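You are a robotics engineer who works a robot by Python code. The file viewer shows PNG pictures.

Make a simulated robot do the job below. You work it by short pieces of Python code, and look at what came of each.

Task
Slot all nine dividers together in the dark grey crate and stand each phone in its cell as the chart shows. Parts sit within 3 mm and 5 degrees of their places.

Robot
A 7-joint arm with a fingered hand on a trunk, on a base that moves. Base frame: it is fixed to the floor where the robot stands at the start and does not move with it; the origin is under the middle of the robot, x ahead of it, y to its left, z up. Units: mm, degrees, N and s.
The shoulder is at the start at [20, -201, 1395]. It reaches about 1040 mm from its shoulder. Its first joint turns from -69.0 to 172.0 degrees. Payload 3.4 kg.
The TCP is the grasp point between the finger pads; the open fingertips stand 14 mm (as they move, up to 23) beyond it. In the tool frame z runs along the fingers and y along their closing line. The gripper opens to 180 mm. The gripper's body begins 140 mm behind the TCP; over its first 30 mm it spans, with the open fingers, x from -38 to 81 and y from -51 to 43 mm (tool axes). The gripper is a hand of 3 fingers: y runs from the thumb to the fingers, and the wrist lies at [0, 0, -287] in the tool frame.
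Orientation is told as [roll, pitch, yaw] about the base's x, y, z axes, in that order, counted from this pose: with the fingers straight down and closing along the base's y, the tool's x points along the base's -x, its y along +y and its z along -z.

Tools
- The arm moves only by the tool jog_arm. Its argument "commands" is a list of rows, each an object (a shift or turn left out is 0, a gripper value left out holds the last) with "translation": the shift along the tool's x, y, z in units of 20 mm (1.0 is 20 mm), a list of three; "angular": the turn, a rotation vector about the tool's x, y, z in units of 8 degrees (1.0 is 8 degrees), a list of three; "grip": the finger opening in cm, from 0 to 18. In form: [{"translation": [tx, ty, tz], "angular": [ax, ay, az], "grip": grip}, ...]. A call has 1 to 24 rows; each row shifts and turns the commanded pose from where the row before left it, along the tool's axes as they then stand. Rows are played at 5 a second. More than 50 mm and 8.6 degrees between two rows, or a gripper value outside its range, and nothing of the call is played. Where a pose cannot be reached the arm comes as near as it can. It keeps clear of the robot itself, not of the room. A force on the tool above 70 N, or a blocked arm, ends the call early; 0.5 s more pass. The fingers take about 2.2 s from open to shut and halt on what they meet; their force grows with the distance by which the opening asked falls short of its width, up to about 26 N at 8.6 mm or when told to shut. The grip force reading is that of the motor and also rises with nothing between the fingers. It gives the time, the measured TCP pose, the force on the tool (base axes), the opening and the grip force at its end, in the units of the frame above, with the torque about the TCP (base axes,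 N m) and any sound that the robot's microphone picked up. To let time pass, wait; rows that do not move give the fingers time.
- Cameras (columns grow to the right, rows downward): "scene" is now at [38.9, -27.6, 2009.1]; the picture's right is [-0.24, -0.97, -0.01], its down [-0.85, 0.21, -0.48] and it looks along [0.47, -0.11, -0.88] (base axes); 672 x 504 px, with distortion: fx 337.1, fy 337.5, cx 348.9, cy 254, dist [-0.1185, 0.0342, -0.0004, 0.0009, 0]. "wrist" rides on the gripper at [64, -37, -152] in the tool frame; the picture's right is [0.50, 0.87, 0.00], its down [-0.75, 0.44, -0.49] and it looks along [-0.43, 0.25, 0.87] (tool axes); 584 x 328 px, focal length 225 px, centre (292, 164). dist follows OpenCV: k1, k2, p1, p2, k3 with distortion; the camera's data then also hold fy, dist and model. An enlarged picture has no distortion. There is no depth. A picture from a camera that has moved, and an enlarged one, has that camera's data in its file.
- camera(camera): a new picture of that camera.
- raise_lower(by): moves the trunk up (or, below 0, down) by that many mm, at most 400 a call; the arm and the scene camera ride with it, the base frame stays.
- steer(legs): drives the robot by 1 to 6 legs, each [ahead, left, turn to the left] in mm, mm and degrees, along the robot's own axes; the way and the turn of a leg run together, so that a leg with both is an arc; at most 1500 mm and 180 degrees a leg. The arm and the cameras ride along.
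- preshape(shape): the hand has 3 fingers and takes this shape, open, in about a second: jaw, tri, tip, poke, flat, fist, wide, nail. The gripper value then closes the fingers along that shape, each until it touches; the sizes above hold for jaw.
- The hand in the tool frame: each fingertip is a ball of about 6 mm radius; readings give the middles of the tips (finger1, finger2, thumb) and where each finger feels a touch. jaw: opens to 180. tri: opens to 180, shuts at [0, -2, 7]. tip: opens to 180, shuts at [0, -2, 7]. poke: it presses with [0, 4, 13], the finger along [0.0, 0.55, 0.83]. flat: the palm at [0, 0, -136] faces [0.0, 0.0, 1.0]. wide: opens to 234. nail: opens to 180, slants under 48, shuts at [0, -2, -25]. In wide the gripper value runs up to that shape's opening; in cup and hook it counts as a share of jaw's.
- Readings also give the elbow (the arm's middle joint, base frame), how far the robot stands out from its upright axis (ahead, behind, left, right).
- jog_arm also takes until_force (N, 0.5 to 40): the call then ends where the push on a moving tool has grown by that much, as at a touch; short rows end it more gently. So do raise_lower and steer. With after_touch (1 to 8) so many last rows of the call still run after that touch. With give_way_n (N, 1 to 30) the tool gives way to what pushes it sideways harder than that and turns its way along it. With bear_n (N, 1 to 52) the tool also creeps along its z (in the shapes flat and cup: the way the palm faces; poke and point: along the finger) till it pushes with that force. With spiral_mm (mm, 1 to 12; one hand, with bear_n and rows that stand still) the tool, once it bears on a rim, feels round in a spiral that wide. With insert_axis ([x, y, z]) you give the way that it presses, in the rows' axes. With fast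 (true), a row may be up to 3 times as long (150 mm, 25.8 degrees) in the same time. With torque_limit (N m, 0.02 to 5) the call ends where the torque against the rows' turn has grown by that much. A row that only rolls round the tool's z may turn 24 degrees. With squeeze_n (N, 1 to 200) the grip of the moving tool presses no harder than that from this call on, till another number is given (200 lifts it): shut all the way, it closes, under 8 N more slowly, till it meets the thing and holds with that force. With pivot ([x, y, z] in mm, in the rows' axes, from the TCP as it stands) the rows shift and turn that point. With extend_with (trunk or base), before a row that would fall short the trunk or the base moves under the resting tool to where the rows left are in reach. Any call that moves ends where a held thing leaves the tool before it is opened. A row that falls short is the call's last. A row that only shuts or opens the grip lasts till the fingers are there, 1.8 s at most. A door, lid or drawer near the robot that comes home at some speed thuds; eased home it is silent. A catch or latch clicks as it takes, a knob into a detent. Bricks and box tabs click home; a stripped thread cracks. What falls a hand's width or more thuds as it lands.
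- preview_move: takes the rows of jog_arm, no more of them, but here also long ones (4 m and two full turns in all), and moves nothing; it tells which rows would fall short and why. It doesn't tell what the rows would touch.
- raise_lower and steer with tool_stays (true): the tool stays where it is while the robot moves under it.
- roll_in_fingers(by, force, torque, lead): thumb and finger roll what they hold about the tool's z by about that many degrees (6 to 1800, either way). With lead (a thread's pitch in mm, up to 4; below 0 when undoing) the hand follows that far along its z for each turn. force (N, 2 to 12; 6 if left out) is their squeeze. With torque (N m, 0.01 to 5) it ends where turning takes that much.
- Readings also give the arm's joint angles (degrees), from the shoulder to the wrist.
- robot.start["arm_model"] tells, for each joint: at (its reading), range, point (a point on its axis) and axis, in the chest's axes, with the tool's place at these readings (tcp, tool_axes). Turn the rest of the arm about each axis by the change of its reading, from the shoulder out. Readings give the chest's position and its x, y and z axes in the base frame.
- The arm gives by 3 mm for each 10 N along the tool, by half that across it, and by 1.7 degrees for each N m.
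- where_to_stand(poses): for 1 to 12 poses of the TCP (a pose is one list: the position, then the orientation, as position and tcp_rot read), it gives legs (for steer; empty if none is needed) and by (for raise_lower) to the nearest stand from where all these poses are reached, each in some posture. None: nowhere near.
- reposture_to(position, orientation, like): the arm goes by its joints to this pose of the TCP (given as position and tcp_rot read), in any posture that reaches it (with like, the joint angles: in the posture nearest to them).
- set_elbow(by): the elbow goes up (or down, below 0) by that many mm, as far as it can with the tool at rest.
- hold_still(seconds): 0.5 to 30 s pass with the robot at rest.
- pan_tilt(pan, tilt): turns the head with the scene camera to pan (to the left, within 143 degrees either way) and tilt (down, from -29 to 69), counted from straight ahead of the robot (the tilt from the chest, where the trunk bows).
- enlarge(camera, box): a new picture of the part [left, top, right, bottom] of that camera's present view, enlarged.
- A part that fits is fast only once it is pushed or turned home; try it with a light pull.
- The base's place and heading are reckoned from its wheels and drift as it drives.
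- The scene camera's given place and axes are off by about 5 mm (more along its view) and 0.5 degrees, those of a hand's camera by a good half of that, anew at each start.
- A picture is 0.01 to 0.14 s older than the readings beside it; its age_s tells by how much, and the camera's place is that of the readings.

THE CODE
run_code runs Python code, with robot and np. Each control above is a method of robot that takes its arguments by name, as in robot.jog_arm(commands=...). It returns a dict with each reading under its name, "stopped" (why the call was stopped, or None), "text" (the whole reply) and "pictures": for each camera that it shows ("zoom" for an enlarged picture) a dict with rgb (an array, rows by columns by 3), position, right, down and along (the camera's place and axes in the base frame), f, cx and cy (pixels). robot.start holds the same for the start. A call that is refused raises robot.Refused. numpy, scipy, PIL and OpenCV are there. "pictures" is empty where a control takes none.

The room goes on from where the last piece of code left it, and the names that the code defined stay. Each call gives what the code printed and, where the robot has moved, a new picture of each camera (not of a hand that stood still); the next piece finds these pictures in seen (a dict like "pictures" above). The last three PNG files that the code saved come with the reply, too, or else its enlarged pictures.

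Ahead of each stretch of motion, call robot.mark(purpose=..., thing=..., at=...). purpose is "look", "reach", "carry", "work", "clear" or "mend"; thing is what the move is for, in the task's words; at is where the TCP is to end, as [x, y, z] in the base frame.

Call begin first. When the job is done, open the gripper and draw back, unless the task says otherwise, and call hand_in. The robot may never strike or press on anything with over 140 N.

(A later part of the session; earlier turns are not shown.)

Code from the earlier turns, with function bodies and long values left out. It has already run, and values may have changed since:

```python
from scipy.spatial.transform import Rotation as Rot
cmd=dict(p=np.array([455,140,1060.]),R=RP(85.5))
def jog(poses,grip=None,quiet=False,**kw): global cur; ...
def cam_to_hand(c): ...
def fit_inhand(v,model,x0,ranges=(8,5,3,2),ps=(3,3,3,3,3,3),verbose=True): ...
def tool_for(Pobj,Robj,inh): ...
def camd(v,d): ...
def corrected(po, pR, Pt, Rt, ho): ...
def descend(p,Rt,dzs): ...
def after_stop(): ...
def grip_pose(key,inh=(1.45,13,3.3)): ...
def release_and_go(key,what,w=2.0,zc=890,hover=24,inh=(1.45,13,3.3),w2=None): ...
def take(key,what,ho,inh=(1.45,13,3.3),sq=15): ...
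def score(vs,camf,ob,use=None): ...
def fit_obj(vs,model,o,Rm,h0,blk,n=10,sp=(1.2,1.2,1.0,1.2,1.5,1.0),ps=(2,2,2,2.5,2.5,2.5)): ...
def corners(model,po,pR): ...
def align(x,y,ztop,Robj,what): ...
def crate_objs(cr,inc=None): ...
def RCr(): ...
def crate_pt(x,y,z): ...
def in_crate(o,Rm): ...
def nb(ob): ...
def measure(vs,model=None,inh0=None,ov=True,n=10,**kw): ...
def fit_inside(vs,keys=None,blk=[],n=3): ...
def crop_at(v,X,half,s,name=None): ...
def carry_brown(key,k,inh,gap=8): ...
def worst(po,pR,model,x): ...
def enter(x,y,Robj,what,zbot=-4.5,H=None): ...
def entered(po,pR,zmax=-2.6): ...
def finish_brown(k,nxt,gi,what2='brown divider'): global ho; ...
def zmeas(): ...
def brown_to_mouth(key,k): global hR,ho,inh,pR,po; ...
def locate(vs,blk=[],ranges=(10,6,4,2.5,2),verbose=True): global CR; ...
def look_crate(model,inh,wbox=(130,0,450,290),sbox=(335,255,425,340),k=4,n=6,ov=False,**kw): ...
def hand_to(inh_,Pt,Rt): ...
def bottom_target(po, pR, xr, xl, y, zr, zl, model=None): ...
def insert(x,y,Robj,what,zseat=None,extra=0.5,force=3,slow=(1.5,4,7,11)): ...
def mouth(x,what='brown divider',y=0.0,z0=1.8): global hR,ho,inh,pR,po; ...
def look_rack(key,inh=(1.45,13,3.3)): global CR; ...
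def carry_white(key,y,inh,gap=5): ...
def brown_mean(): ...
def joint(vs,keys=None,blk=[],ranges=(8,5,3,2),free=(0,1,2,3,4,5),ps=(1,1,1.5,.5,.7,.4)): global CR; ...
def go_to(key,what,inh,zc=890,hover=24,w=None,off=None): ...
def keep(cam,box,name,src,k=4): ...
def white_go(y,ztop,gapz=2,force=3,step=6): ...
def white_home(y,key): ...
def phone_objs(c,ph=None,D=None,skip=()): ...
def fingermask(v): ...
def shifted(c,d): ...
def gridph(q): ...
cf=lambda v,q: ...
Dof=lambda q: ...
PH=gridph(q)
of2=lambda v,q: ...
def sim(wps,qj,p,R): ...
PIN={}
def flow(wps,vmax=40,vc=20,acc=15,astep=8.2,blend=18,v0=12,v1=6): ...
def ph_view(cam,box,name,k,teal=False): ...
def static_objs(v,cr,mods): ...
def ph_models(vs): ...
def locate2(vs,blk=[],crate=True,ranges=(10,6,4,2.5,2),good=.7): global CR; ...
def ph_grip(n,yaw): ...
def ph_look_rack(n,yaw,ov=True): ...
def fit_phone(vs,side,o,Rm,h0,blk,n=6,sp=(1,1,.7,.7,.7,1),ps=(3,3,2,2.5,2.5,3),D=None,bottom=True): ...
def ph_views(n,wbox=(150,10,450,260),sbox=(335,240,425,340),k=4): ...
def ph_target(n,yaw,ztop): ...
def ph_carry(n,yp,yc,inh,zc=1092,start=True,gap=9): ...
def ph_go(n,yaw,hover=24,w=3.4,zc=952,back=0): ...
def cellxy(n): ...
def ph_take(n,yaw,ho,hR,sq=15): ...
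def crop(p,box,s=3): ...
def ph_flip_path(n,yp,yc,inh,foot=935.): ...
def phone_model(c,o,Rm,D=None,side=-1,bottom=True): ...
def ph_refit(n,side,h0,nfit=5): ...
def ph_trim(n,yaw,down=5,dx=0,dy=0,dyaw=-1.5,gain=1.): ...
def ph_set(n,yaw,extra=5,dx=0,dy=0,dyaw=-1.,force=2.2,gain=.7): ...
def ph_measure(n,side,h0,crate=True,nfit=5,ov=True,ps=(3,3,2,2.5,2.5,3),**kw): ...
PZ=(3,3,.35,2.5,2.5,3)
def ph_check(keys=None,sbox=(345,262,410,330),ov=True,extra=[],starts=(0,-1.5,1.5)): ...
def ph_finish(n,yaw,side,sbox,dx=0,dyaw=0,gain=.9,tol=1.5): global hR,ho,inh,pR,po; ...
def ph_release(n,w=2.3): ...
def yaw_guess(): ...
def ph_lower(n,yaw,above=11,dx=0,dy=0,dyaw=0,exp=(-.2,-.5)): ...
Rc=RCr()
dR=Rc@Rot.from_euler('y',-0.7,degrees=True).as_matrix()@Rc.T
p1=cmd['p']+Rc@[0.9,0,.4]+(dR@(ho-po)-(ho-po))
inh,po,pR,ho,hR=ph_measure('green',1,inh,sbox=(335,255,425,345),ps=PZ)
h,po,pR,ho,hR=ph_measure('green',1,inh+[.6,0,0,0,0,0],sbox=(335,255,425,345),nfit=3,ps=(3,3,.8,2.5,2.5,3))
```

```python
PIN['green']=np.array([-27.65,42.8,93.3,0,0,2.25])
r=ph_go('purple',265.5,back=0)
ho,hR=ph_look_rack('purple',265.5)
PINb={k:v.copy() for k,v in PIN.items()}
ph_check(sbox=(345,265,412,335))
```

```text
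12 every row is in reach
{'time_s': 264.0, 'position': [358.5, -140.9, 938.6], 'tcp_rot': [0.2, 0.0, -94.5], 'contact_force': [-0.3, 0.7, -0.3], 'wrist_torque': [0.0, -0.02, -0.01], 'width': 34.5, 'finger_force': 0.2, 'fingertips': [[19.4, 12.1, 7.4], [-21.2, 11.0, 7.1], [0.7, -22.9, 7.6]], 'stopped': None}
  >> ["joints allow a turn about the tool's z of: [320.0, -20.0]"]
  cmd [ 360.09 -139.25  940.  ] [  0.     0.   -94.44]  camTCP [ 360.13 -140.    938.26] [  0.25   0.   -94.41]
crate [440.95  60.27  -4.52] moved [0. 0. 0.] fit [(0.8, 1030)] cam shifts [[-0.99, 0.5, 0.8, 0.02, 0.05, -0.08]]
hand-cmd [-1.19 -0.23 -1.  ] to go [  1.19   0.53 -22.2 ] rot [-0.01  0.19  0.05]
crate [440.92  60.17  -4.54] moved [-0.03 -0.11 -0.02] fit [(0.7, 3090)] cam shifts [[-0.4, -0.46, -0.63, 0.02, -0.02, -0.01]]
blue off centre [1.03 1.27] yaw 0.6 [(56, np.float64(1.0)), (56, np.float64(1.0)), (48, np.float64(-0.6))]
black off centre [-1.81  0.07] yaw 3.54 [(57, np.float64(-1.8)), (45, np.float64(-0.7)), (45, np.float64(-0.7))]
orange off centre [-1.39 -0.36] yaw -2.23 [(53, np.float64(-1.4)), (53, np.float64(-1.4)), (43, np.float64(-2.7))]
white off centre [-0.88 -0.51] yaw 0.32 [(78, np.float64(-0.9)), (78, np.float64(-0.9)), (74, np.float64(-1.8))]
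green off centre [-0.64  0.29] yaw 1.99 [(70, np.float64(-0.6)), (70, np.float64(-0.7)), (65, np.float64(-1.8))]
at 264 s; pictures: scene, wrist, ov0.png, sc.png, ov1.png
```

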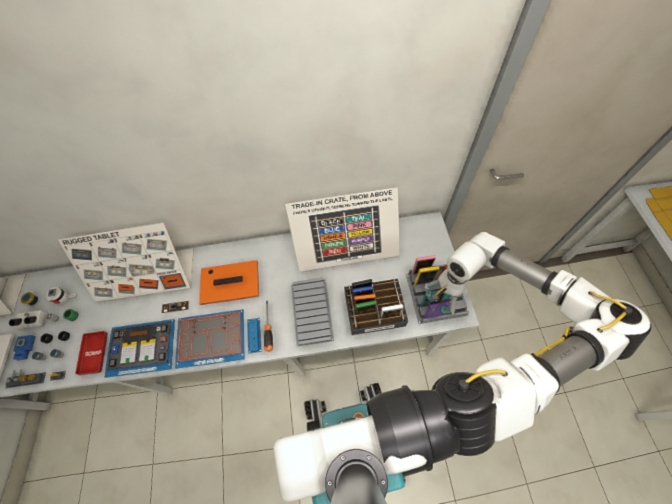

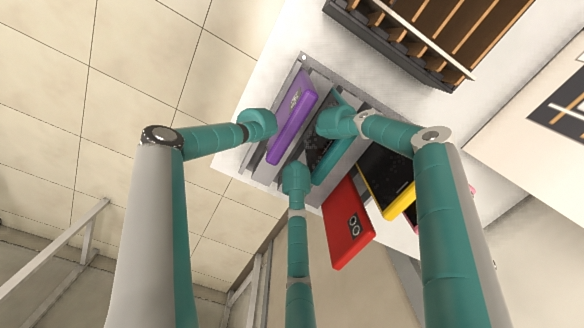

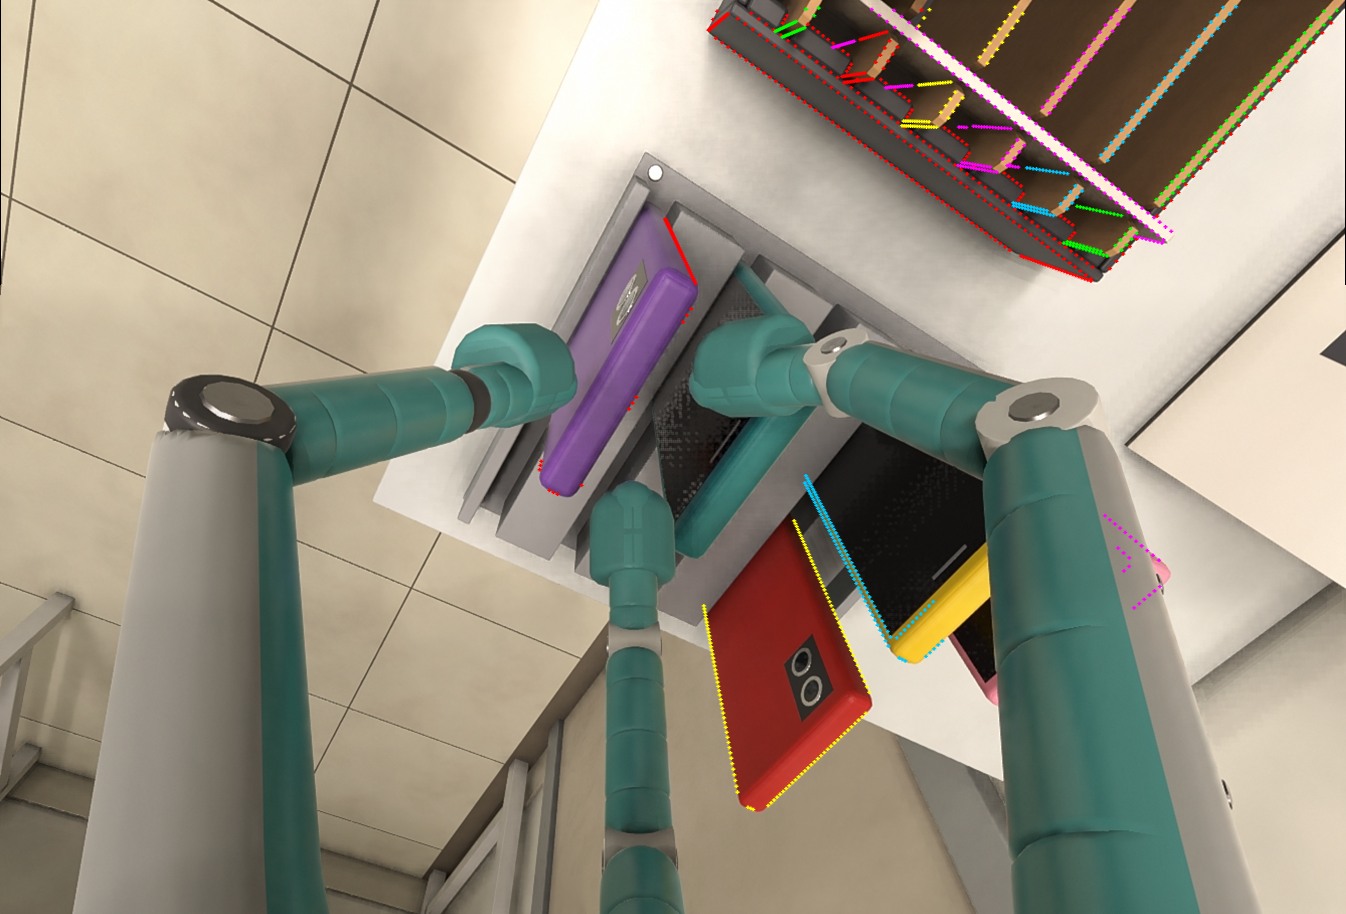

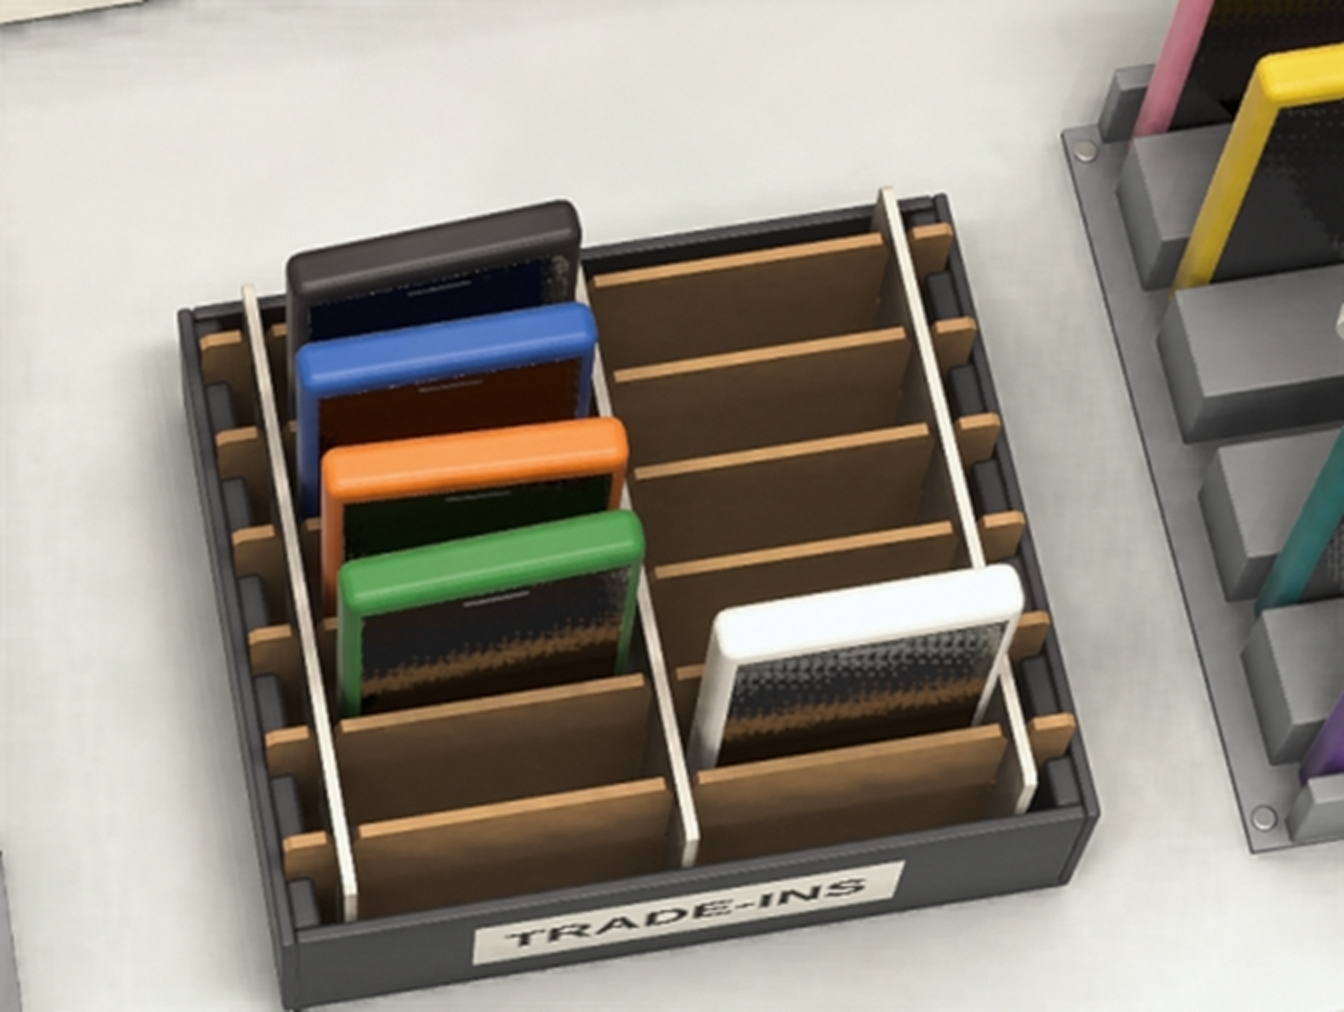

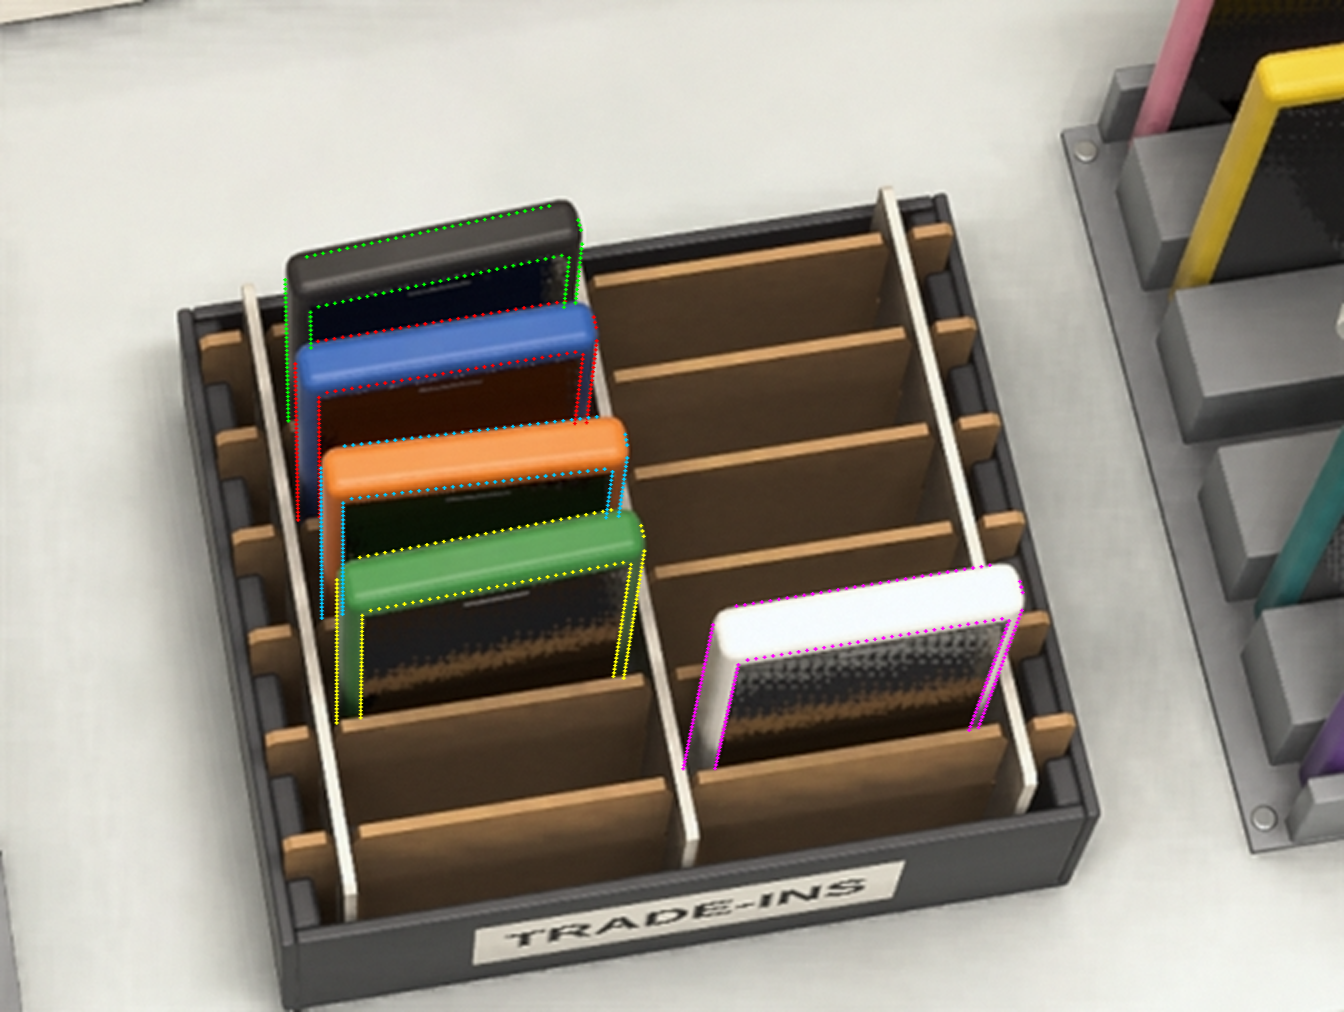

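```python
PIN['blue'][0]=27.1;PIN['black'][0]=52.7;PIN['white'][0]=-54.9
print({k:np.round(v,1) for k,v in PH.items()})
ok=ph_take('purple',265.5,ho,hR);print(ok)
if ok:
    pb=PH.pop('purple')
    inh0,po,pR,ho,hR=ph_measure('purple',-1,[5.6,0,1.6,0,0,yaw_guess()],crate=False,sbox=(400,260,490,340),nfit=3,ov=True)
```

```text
{'purple': array([ 353.7, -139.3,  917.4,    0. ,    0. ,   -4.4]), 'teal': array([ 399.4, -142.5,  917.4,    0. ,    0. ,   -4.4]), 'yellow': array([ 490.8, -149.7,  917.4,    0. ,    0. ,   -4.4]), 'pink': array([ 536.4, -153.2,  917.4,    0. ,    0. ,   -4.4]), 'red': array([ 483.5, -242.5,  917.4,    0. ,    0. ,   -4.4])}
{'time_s': 265.4, 'position': [361.3, -140.6, 916.9], 'tcp_rot': [0.0, 0.0, -94.5], 'contact_force': [0.4, 0.7, -0.7], 'wrist_torque': [-0.02, 0.0, 0.01], 'width': 34.5, 'finger_force': 0.1, 'fingertips': [[19.4, 12.1, 7.4], [-21.2, 11.0, 7.1], [0.7, -22.9, 7.6]], 'stopped': None}
  >> ["joints allow a turn about the tool's z of: [320.0, -20.0]"]
  cmd [ 361.28 -138.71  917.8 ] [  0.     0.   -94.44]  camTCP [ 361.93 -140.65  916.86] [  0.06  -0.02 -94.48]
{'time_s': 267.9, 'position': [361.5, -140.8, 916.9], 'tcp_rot': [0.0, 0.0, -94.4], 'contact_force': [-0.1, -0.9, 0.5], 'wrist_torque': [-0.02, -0.02, 0.05], 'width': 14.2, 'finger_force': 14.9, 'fingertips': [[2.0, 6.0, 6.0], [-6.4, 5.3, 5.5], [-0.3, -15.9, 6.0]], 'stopped': None}
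  >> ['mean force: [-0.1, 0.32, 0.1]', 'touch: [[1.3, 1.6, 5.1], [-3.3, 2.6, 4.8], [0.4, -12.7, 5.4]]', "joints allow a turn about the tool's z of: [320.0, -20.0]"]
  cmd [ 361.28 -138.71  917.8 ] [  0.     0.   -94.44]  camTCP [ 362.11 -140.87  916.84] [  0.05  -0.   -94.41]
True
crate [440.92  60.17  -4.54] moved [0. 0. 0.] fit [(0.76, 815), (0.68, 1156)] cam shifts [[-0.65, 1.09, 0.68, 0.02, 0.02, -0.02], [-0.02, -0.2, -0.4, 0.0, 0.0, -0.0]]
     38 [(0.7, 68), (0.43, 79)] [ 5.17  0.65  1.33 -0.21 -1.06 -0.48]
     37 [(0.7, 67), (0.43, 80)] [ 4.3   1.51  0.35 -0.47 -1.47 -1.3 ]
     16 [(0.43, 67), (0.39, 81)] [ 6.36  0.7   1.45 -0.29 -0.16 -2.48]
     sd [0.17 0.26 0.6  0.31 0.41 0.27]
hand-cmd [ 0.09 -1.04 -0.31] top in crate [ -68.65 -206.24   92.5 ] [ -0.22  -1.04 179.63] bottom [ -71.36 -205.65  -57.57] cell [-26.9 -42. ]
at 268 s; pictures: scene, wrist, sb.png, ov0.png, ov1.png
```

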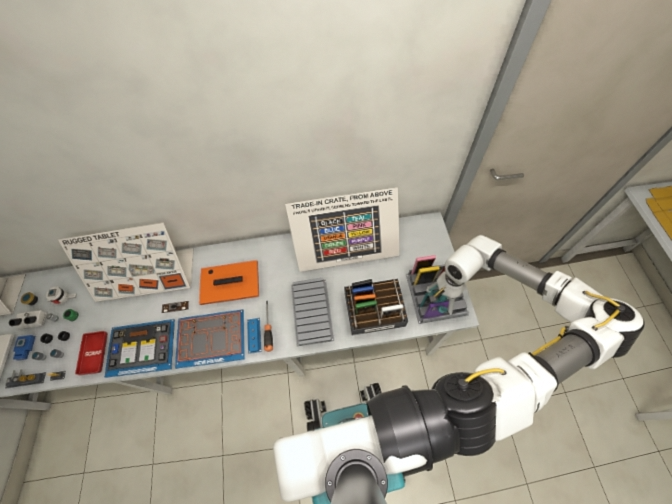

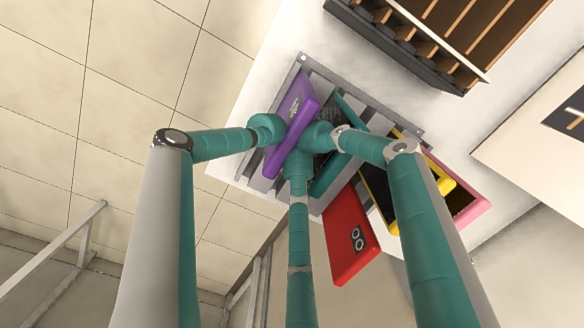

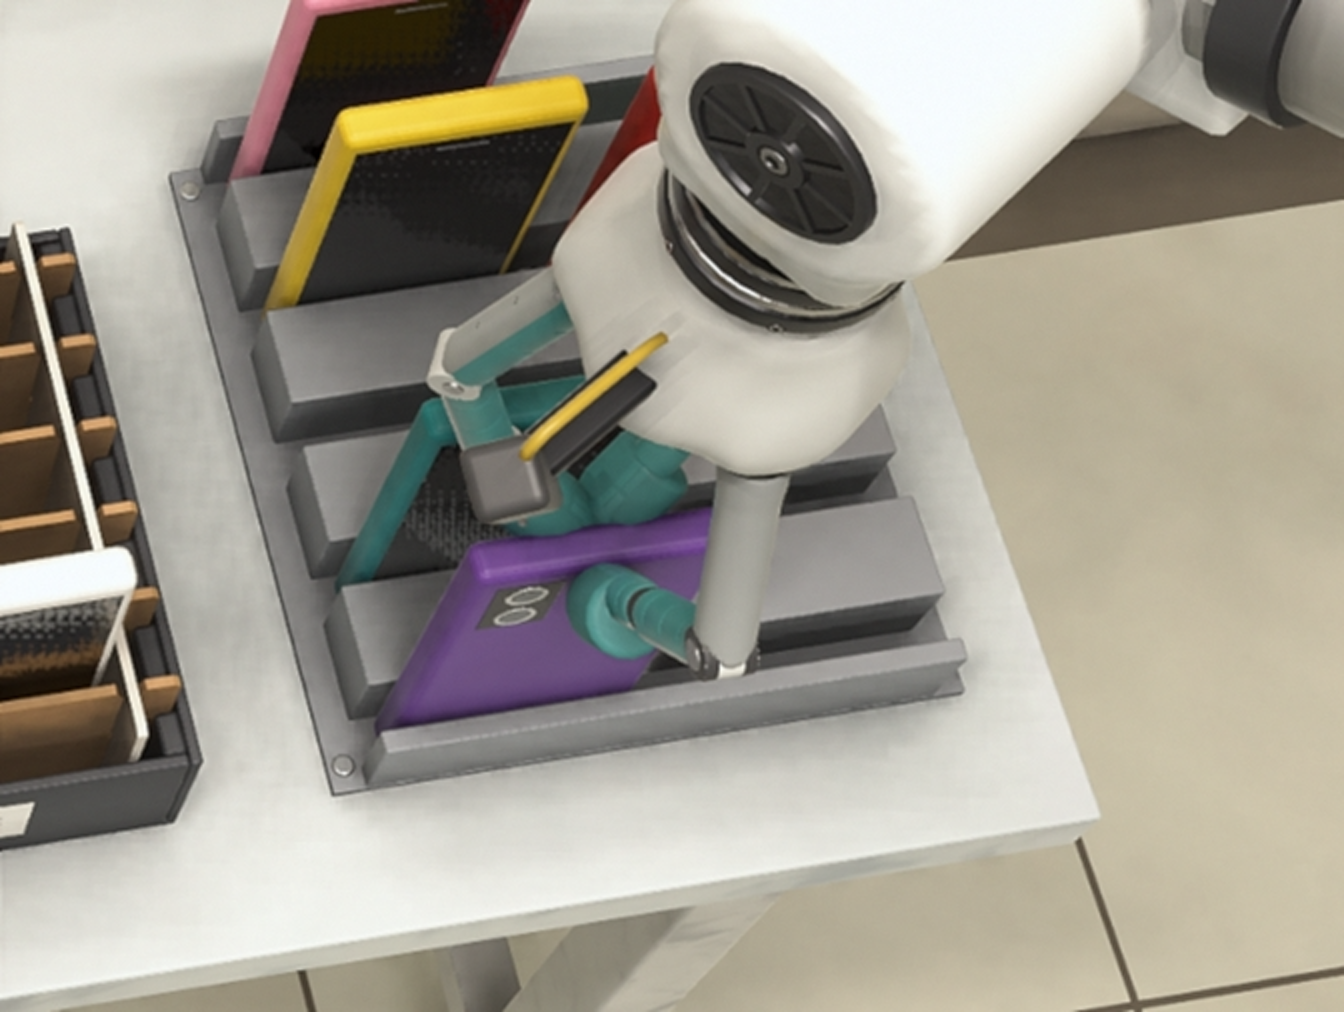

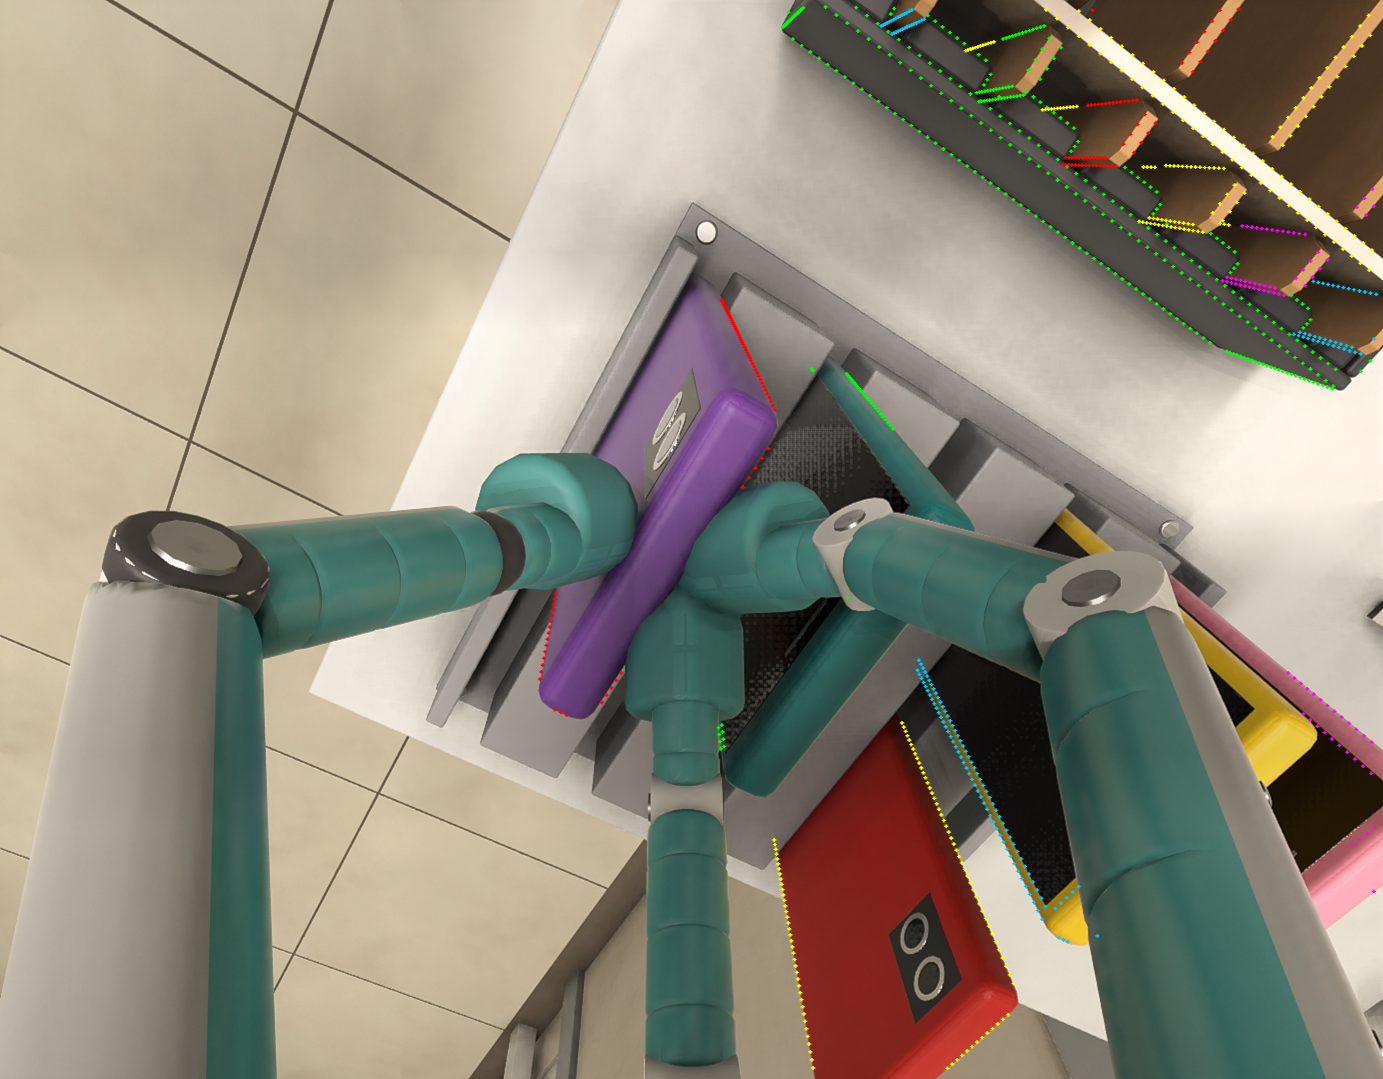

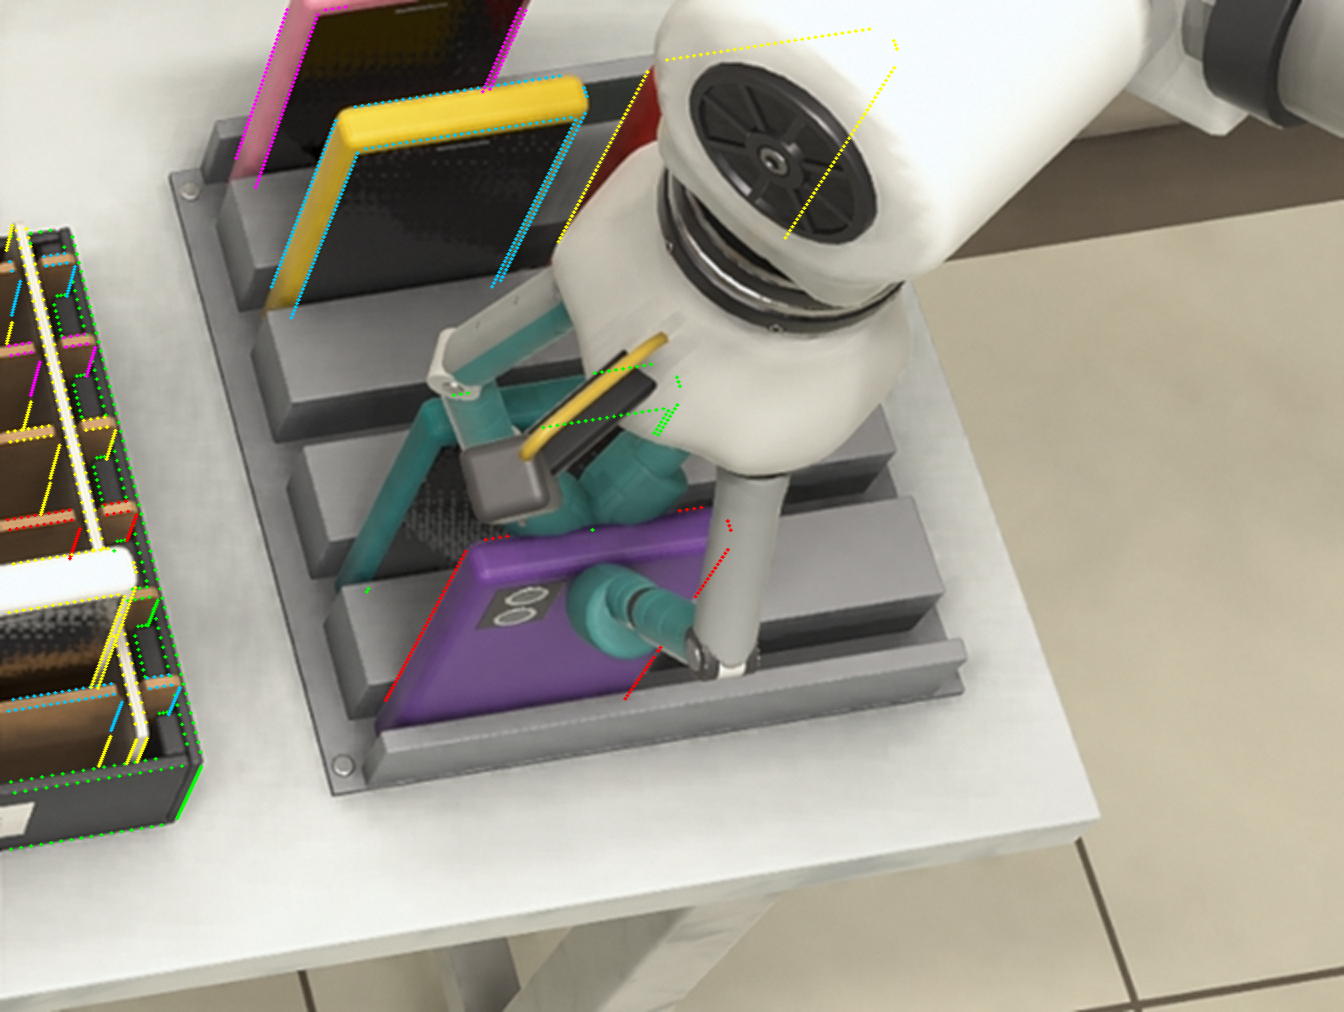

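```python
inh=np.array([5.4,.7,1.3,0,-.5,-1.5])
ps=ph_flip_path('purple',265.5,85.5,inh)
if ps is not None:
    r=jog(ps)
    print(yaw_guess())
    h0=inh.copy();h0[5]=yaw_guess()
    inh,po,pR,ho,hR=ph_measure('purple',-1,h0,sbox=(335,230,435,340),ps=(3,3,.8,2.5,2.5,3))
```

```text
max turn 8.52011372354767 max step 37.11692118772419 left to turn 4.240481190003038
every row is in reach
{'time_s': 274.0, 'position': [403.7, 19.2, 1083.0], 'tcp_rot': [0.7, -0.3, 91.3], 'contact_force': [0.8, -0.4, -2.0], 'wrist_torque': [0.01, 0.02, 0.02], 'width': 14.6, 'finger_force': 15.0, 'fingertips': [[0.7, 3.6, 6.5], [-6.6, 2.8, 5.1], [0.2, -17.0, 7.1]], 'stopped': None}
  >> ['touch: [[-0.1, 0.7, 7.3], [-5.6, -0.2, 5.2], [0.5, -14.0, 6.7]]', "joints allow a turn about the tool's z of: [120.0, -220.0]"]
  cmd [ 405.34   20.02 1083.85] [ 0.5  -0.01 91.2 ]  camTCP [ 403.43   17.84 1082.95] [ 0.7  -0.25 91.35]
-3.835
crate [441.21  59.97  -4.52] moved [ 0.29 -0.19  0.02] fit [(0.78, 2277), (0.71, 3005)] cam shifts [[-0.12, 1.55, -1.23, 0.1, -0.07, -0.06], [0.11, -0.56, -0.96, -0.0, -0.01, -0.0]]
     112 [(0.76, 100), (0.62, 205)] [ 7.4   1.26  1.21 -0.62  0.01 -4.53]
     111 [(0.76, 100), (0.62, 205)] [ 7.39  1.25  1.2  -0.62  0.01 -4.53]
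     111 [(0.76, 100), (0.62, 205)] [ 7.39  1.25  1.2  -0.62  0.01 -4.52]
     sd [0.1  0.12 0.19 0.08 0.05 0.14]
hand-cmd [-1.78 -0.32 -2.08] top in crate [-27.12 -41.13 256.58] [-0.32  0.66  1.27] bottom [-28.83 -42.01 106.49] cell [-26.9 -42. ]
at 274 s; pictures: scene, wrist, sb.png, ov0.png, ov1.png
```

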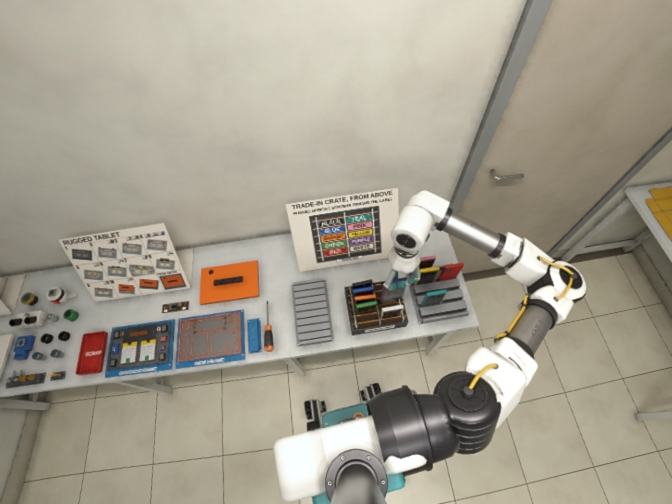

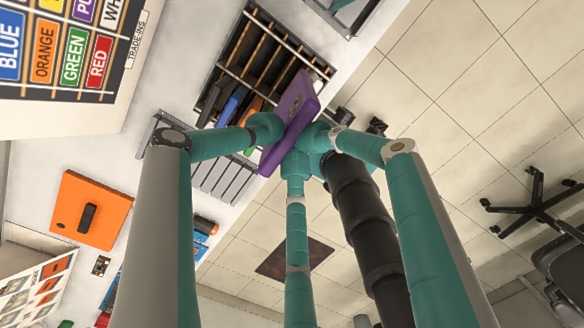

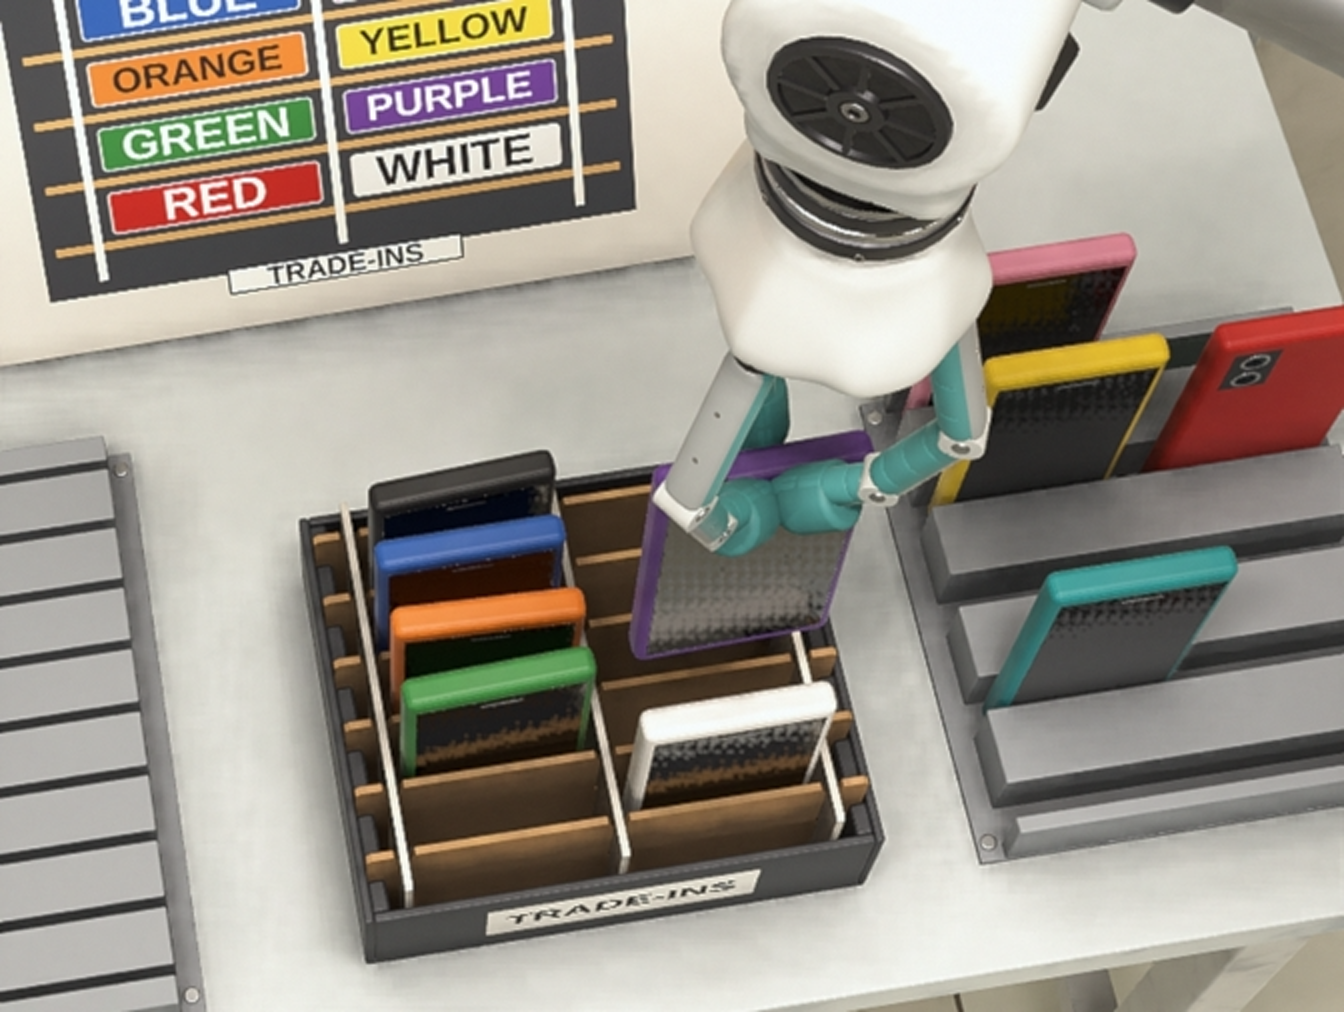

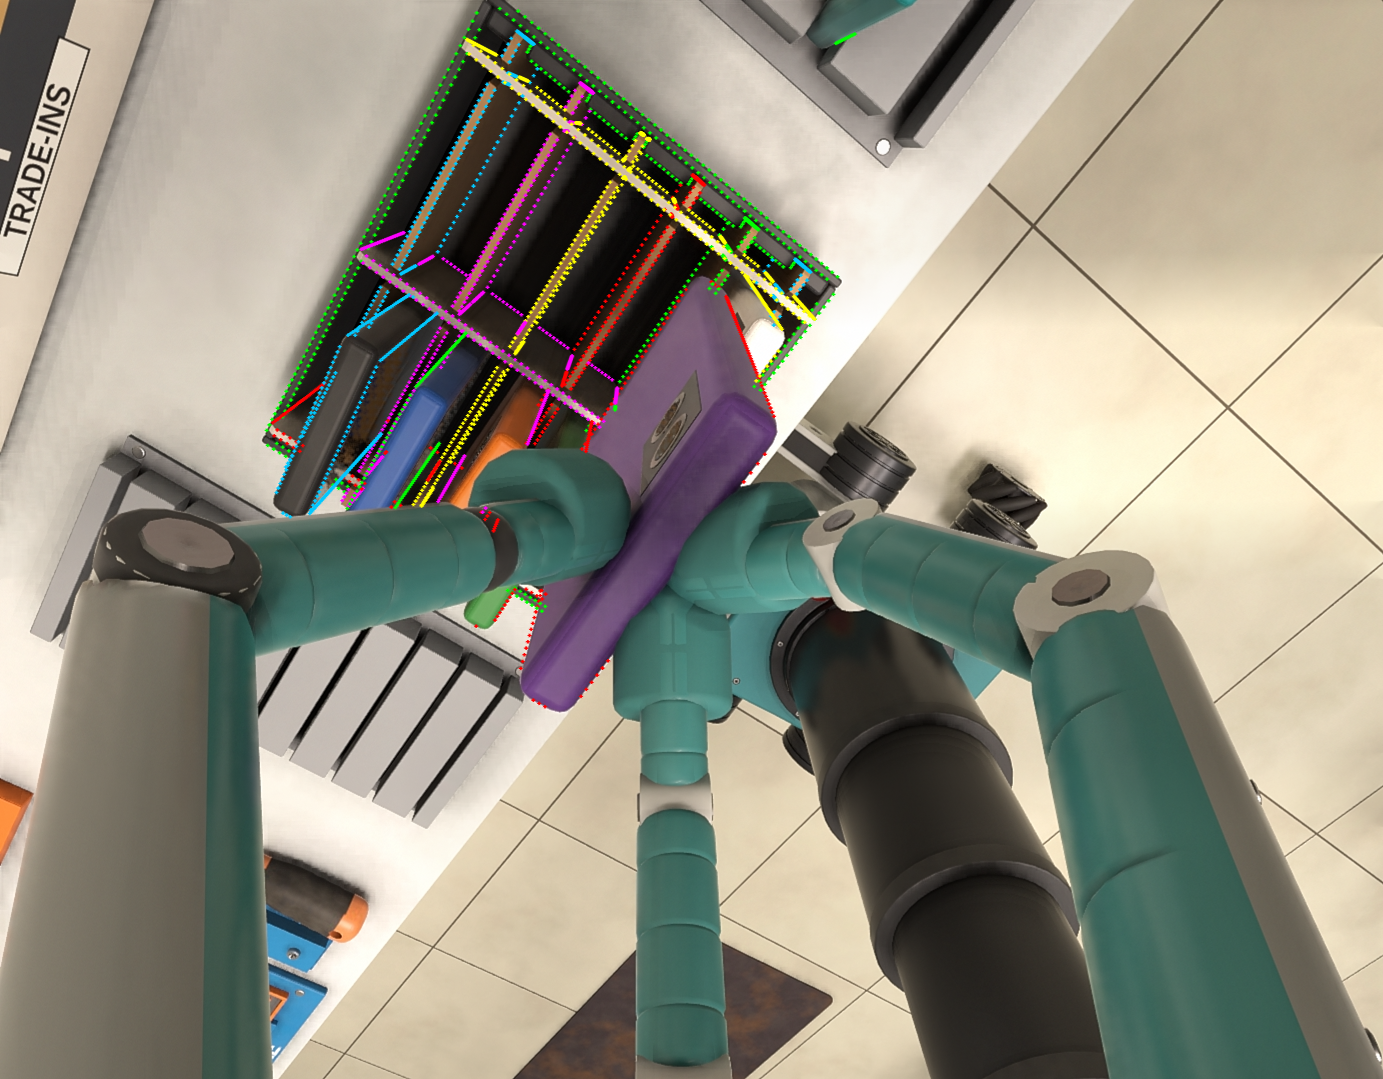

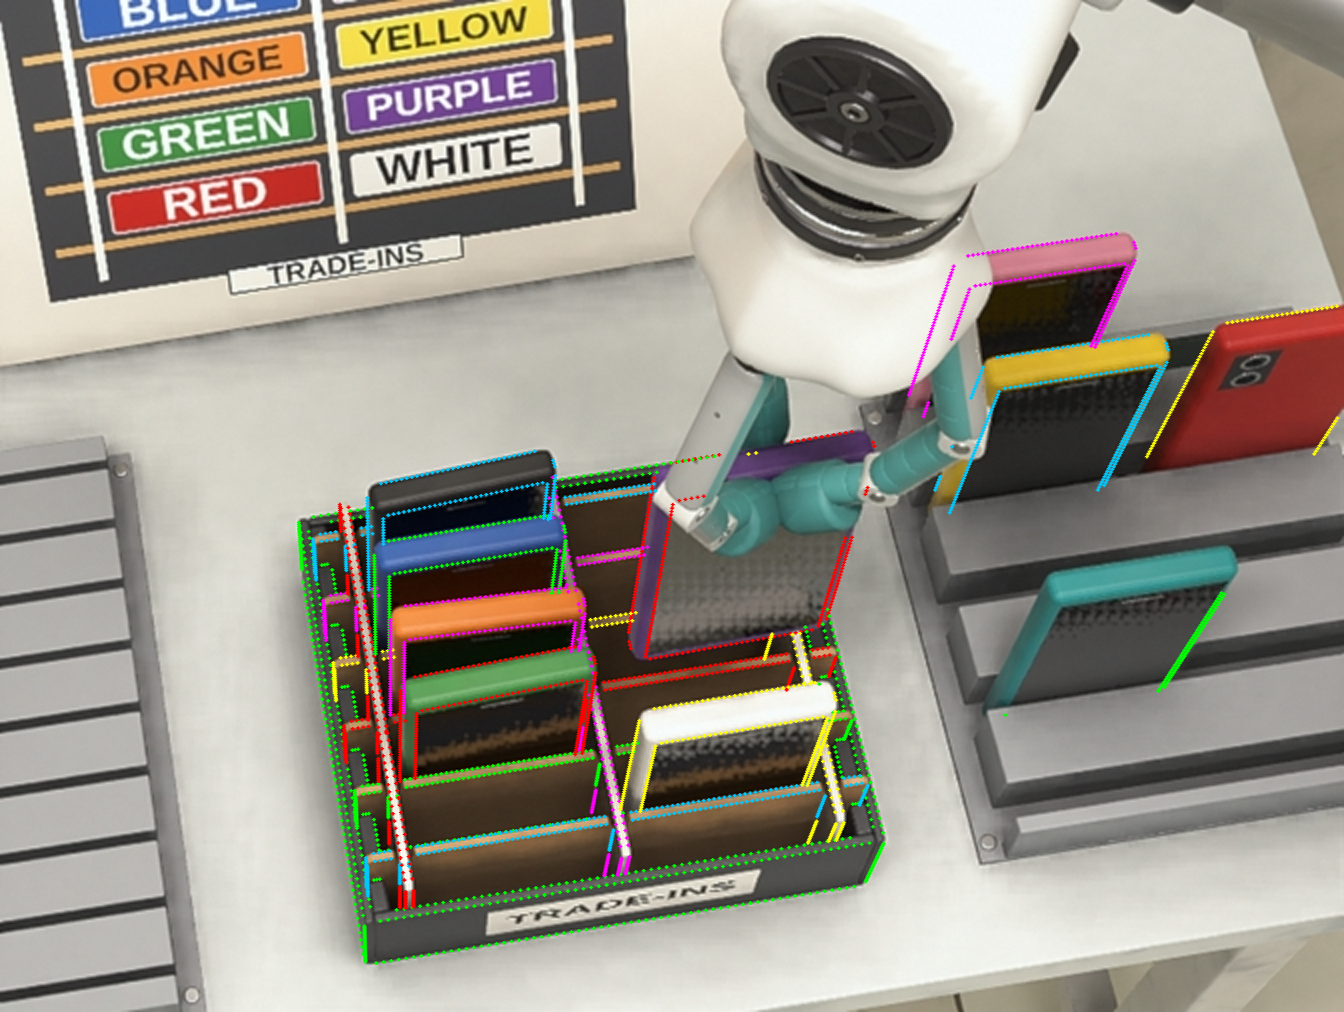

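```python
r=ph_lower('purple',85.5,above=9,dx=0.3,dy=0,dyaw=-0.5,exp=(-.3,-.7))
print(yaw_guess())
h0=inh.copy();h0[5]=min(h0[5],yaw_guess())
inh,po,pR,ho,hR=ph_measure('purple',-1,h0,sbox=(345,255,435,345),ps=PZ)
```

```text
shift [-0.62 -0.41 -0.09] [-0.19 -0.28 89.43] 154.20335459237265
{'time_s': 277.1, 'position': [404.8, 16.7, 928.1], 'tcp_rot': [-0.2, -0.1, 89.3], 'contact_force': [0.0, -0.3, -3.0], 'wrist_torque': [-0.01, 0.03, 0.02], 'width': 14.4, 'finger_force': 15.9, 'fingertips': [[0.7, 3.6, 6.5], [-7.9, 1.5, 6.8], [0.2, -17.0, 7.1]], 'stopped': None}
  >> ['touch: [[0.3, 0.3, 6.6], [-5.8, -0.2, 5.9], [-0.4, -13.8, 6.5]]', "joints allow a turn about the tool's z of: [130.0, -220.0]"]
  cmd [404.73  19.6  929.55] [-0.19 -0.28 89.43]  camTCP [404.08  17.37 929.27] [-0.27 -0.13 89.33]
-4.680000000000001
crate [442.03  59.18  -4.51] moved [ 0.82 -0.8   0.01] fit [(0.69, 1740), (0.62, 3197)] cam shifts [[1.47, -0.49, -0.54, 0.12, 0.1, -0.04], [0.75, -1.1, -0.87, -0.01, -0.03, 0.0]]
     66 [(0.89, 67), (0.55, 106)] [ 7.34  1.6   1.33 -1.39  0.5  -6.3 ]
     66 [(0.89, 67), (0.55, 106)] [ 7.34  1.6   1.32 -1.39  0.5  -6.3 ]
     66 [(0.89, 67), (0.55, 106)] [ 7.34  1.6   1.32 -1.39  0.5  -6.3 ]
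     sd [0.1  0.14 0.23 0.11 0.11 0.14]
hand-cmd [ 0.6  -2.36 -0.62] top in crate [-26.09 -42.62 103.97] [-1.12  0.36 -2.51] bottom [-27.16 -45.5  -46.1 ] cell [-26.9 -42. ]
at 277 s; pictures: scene, wrist, sb.png, ov0.png, ov1.png
```

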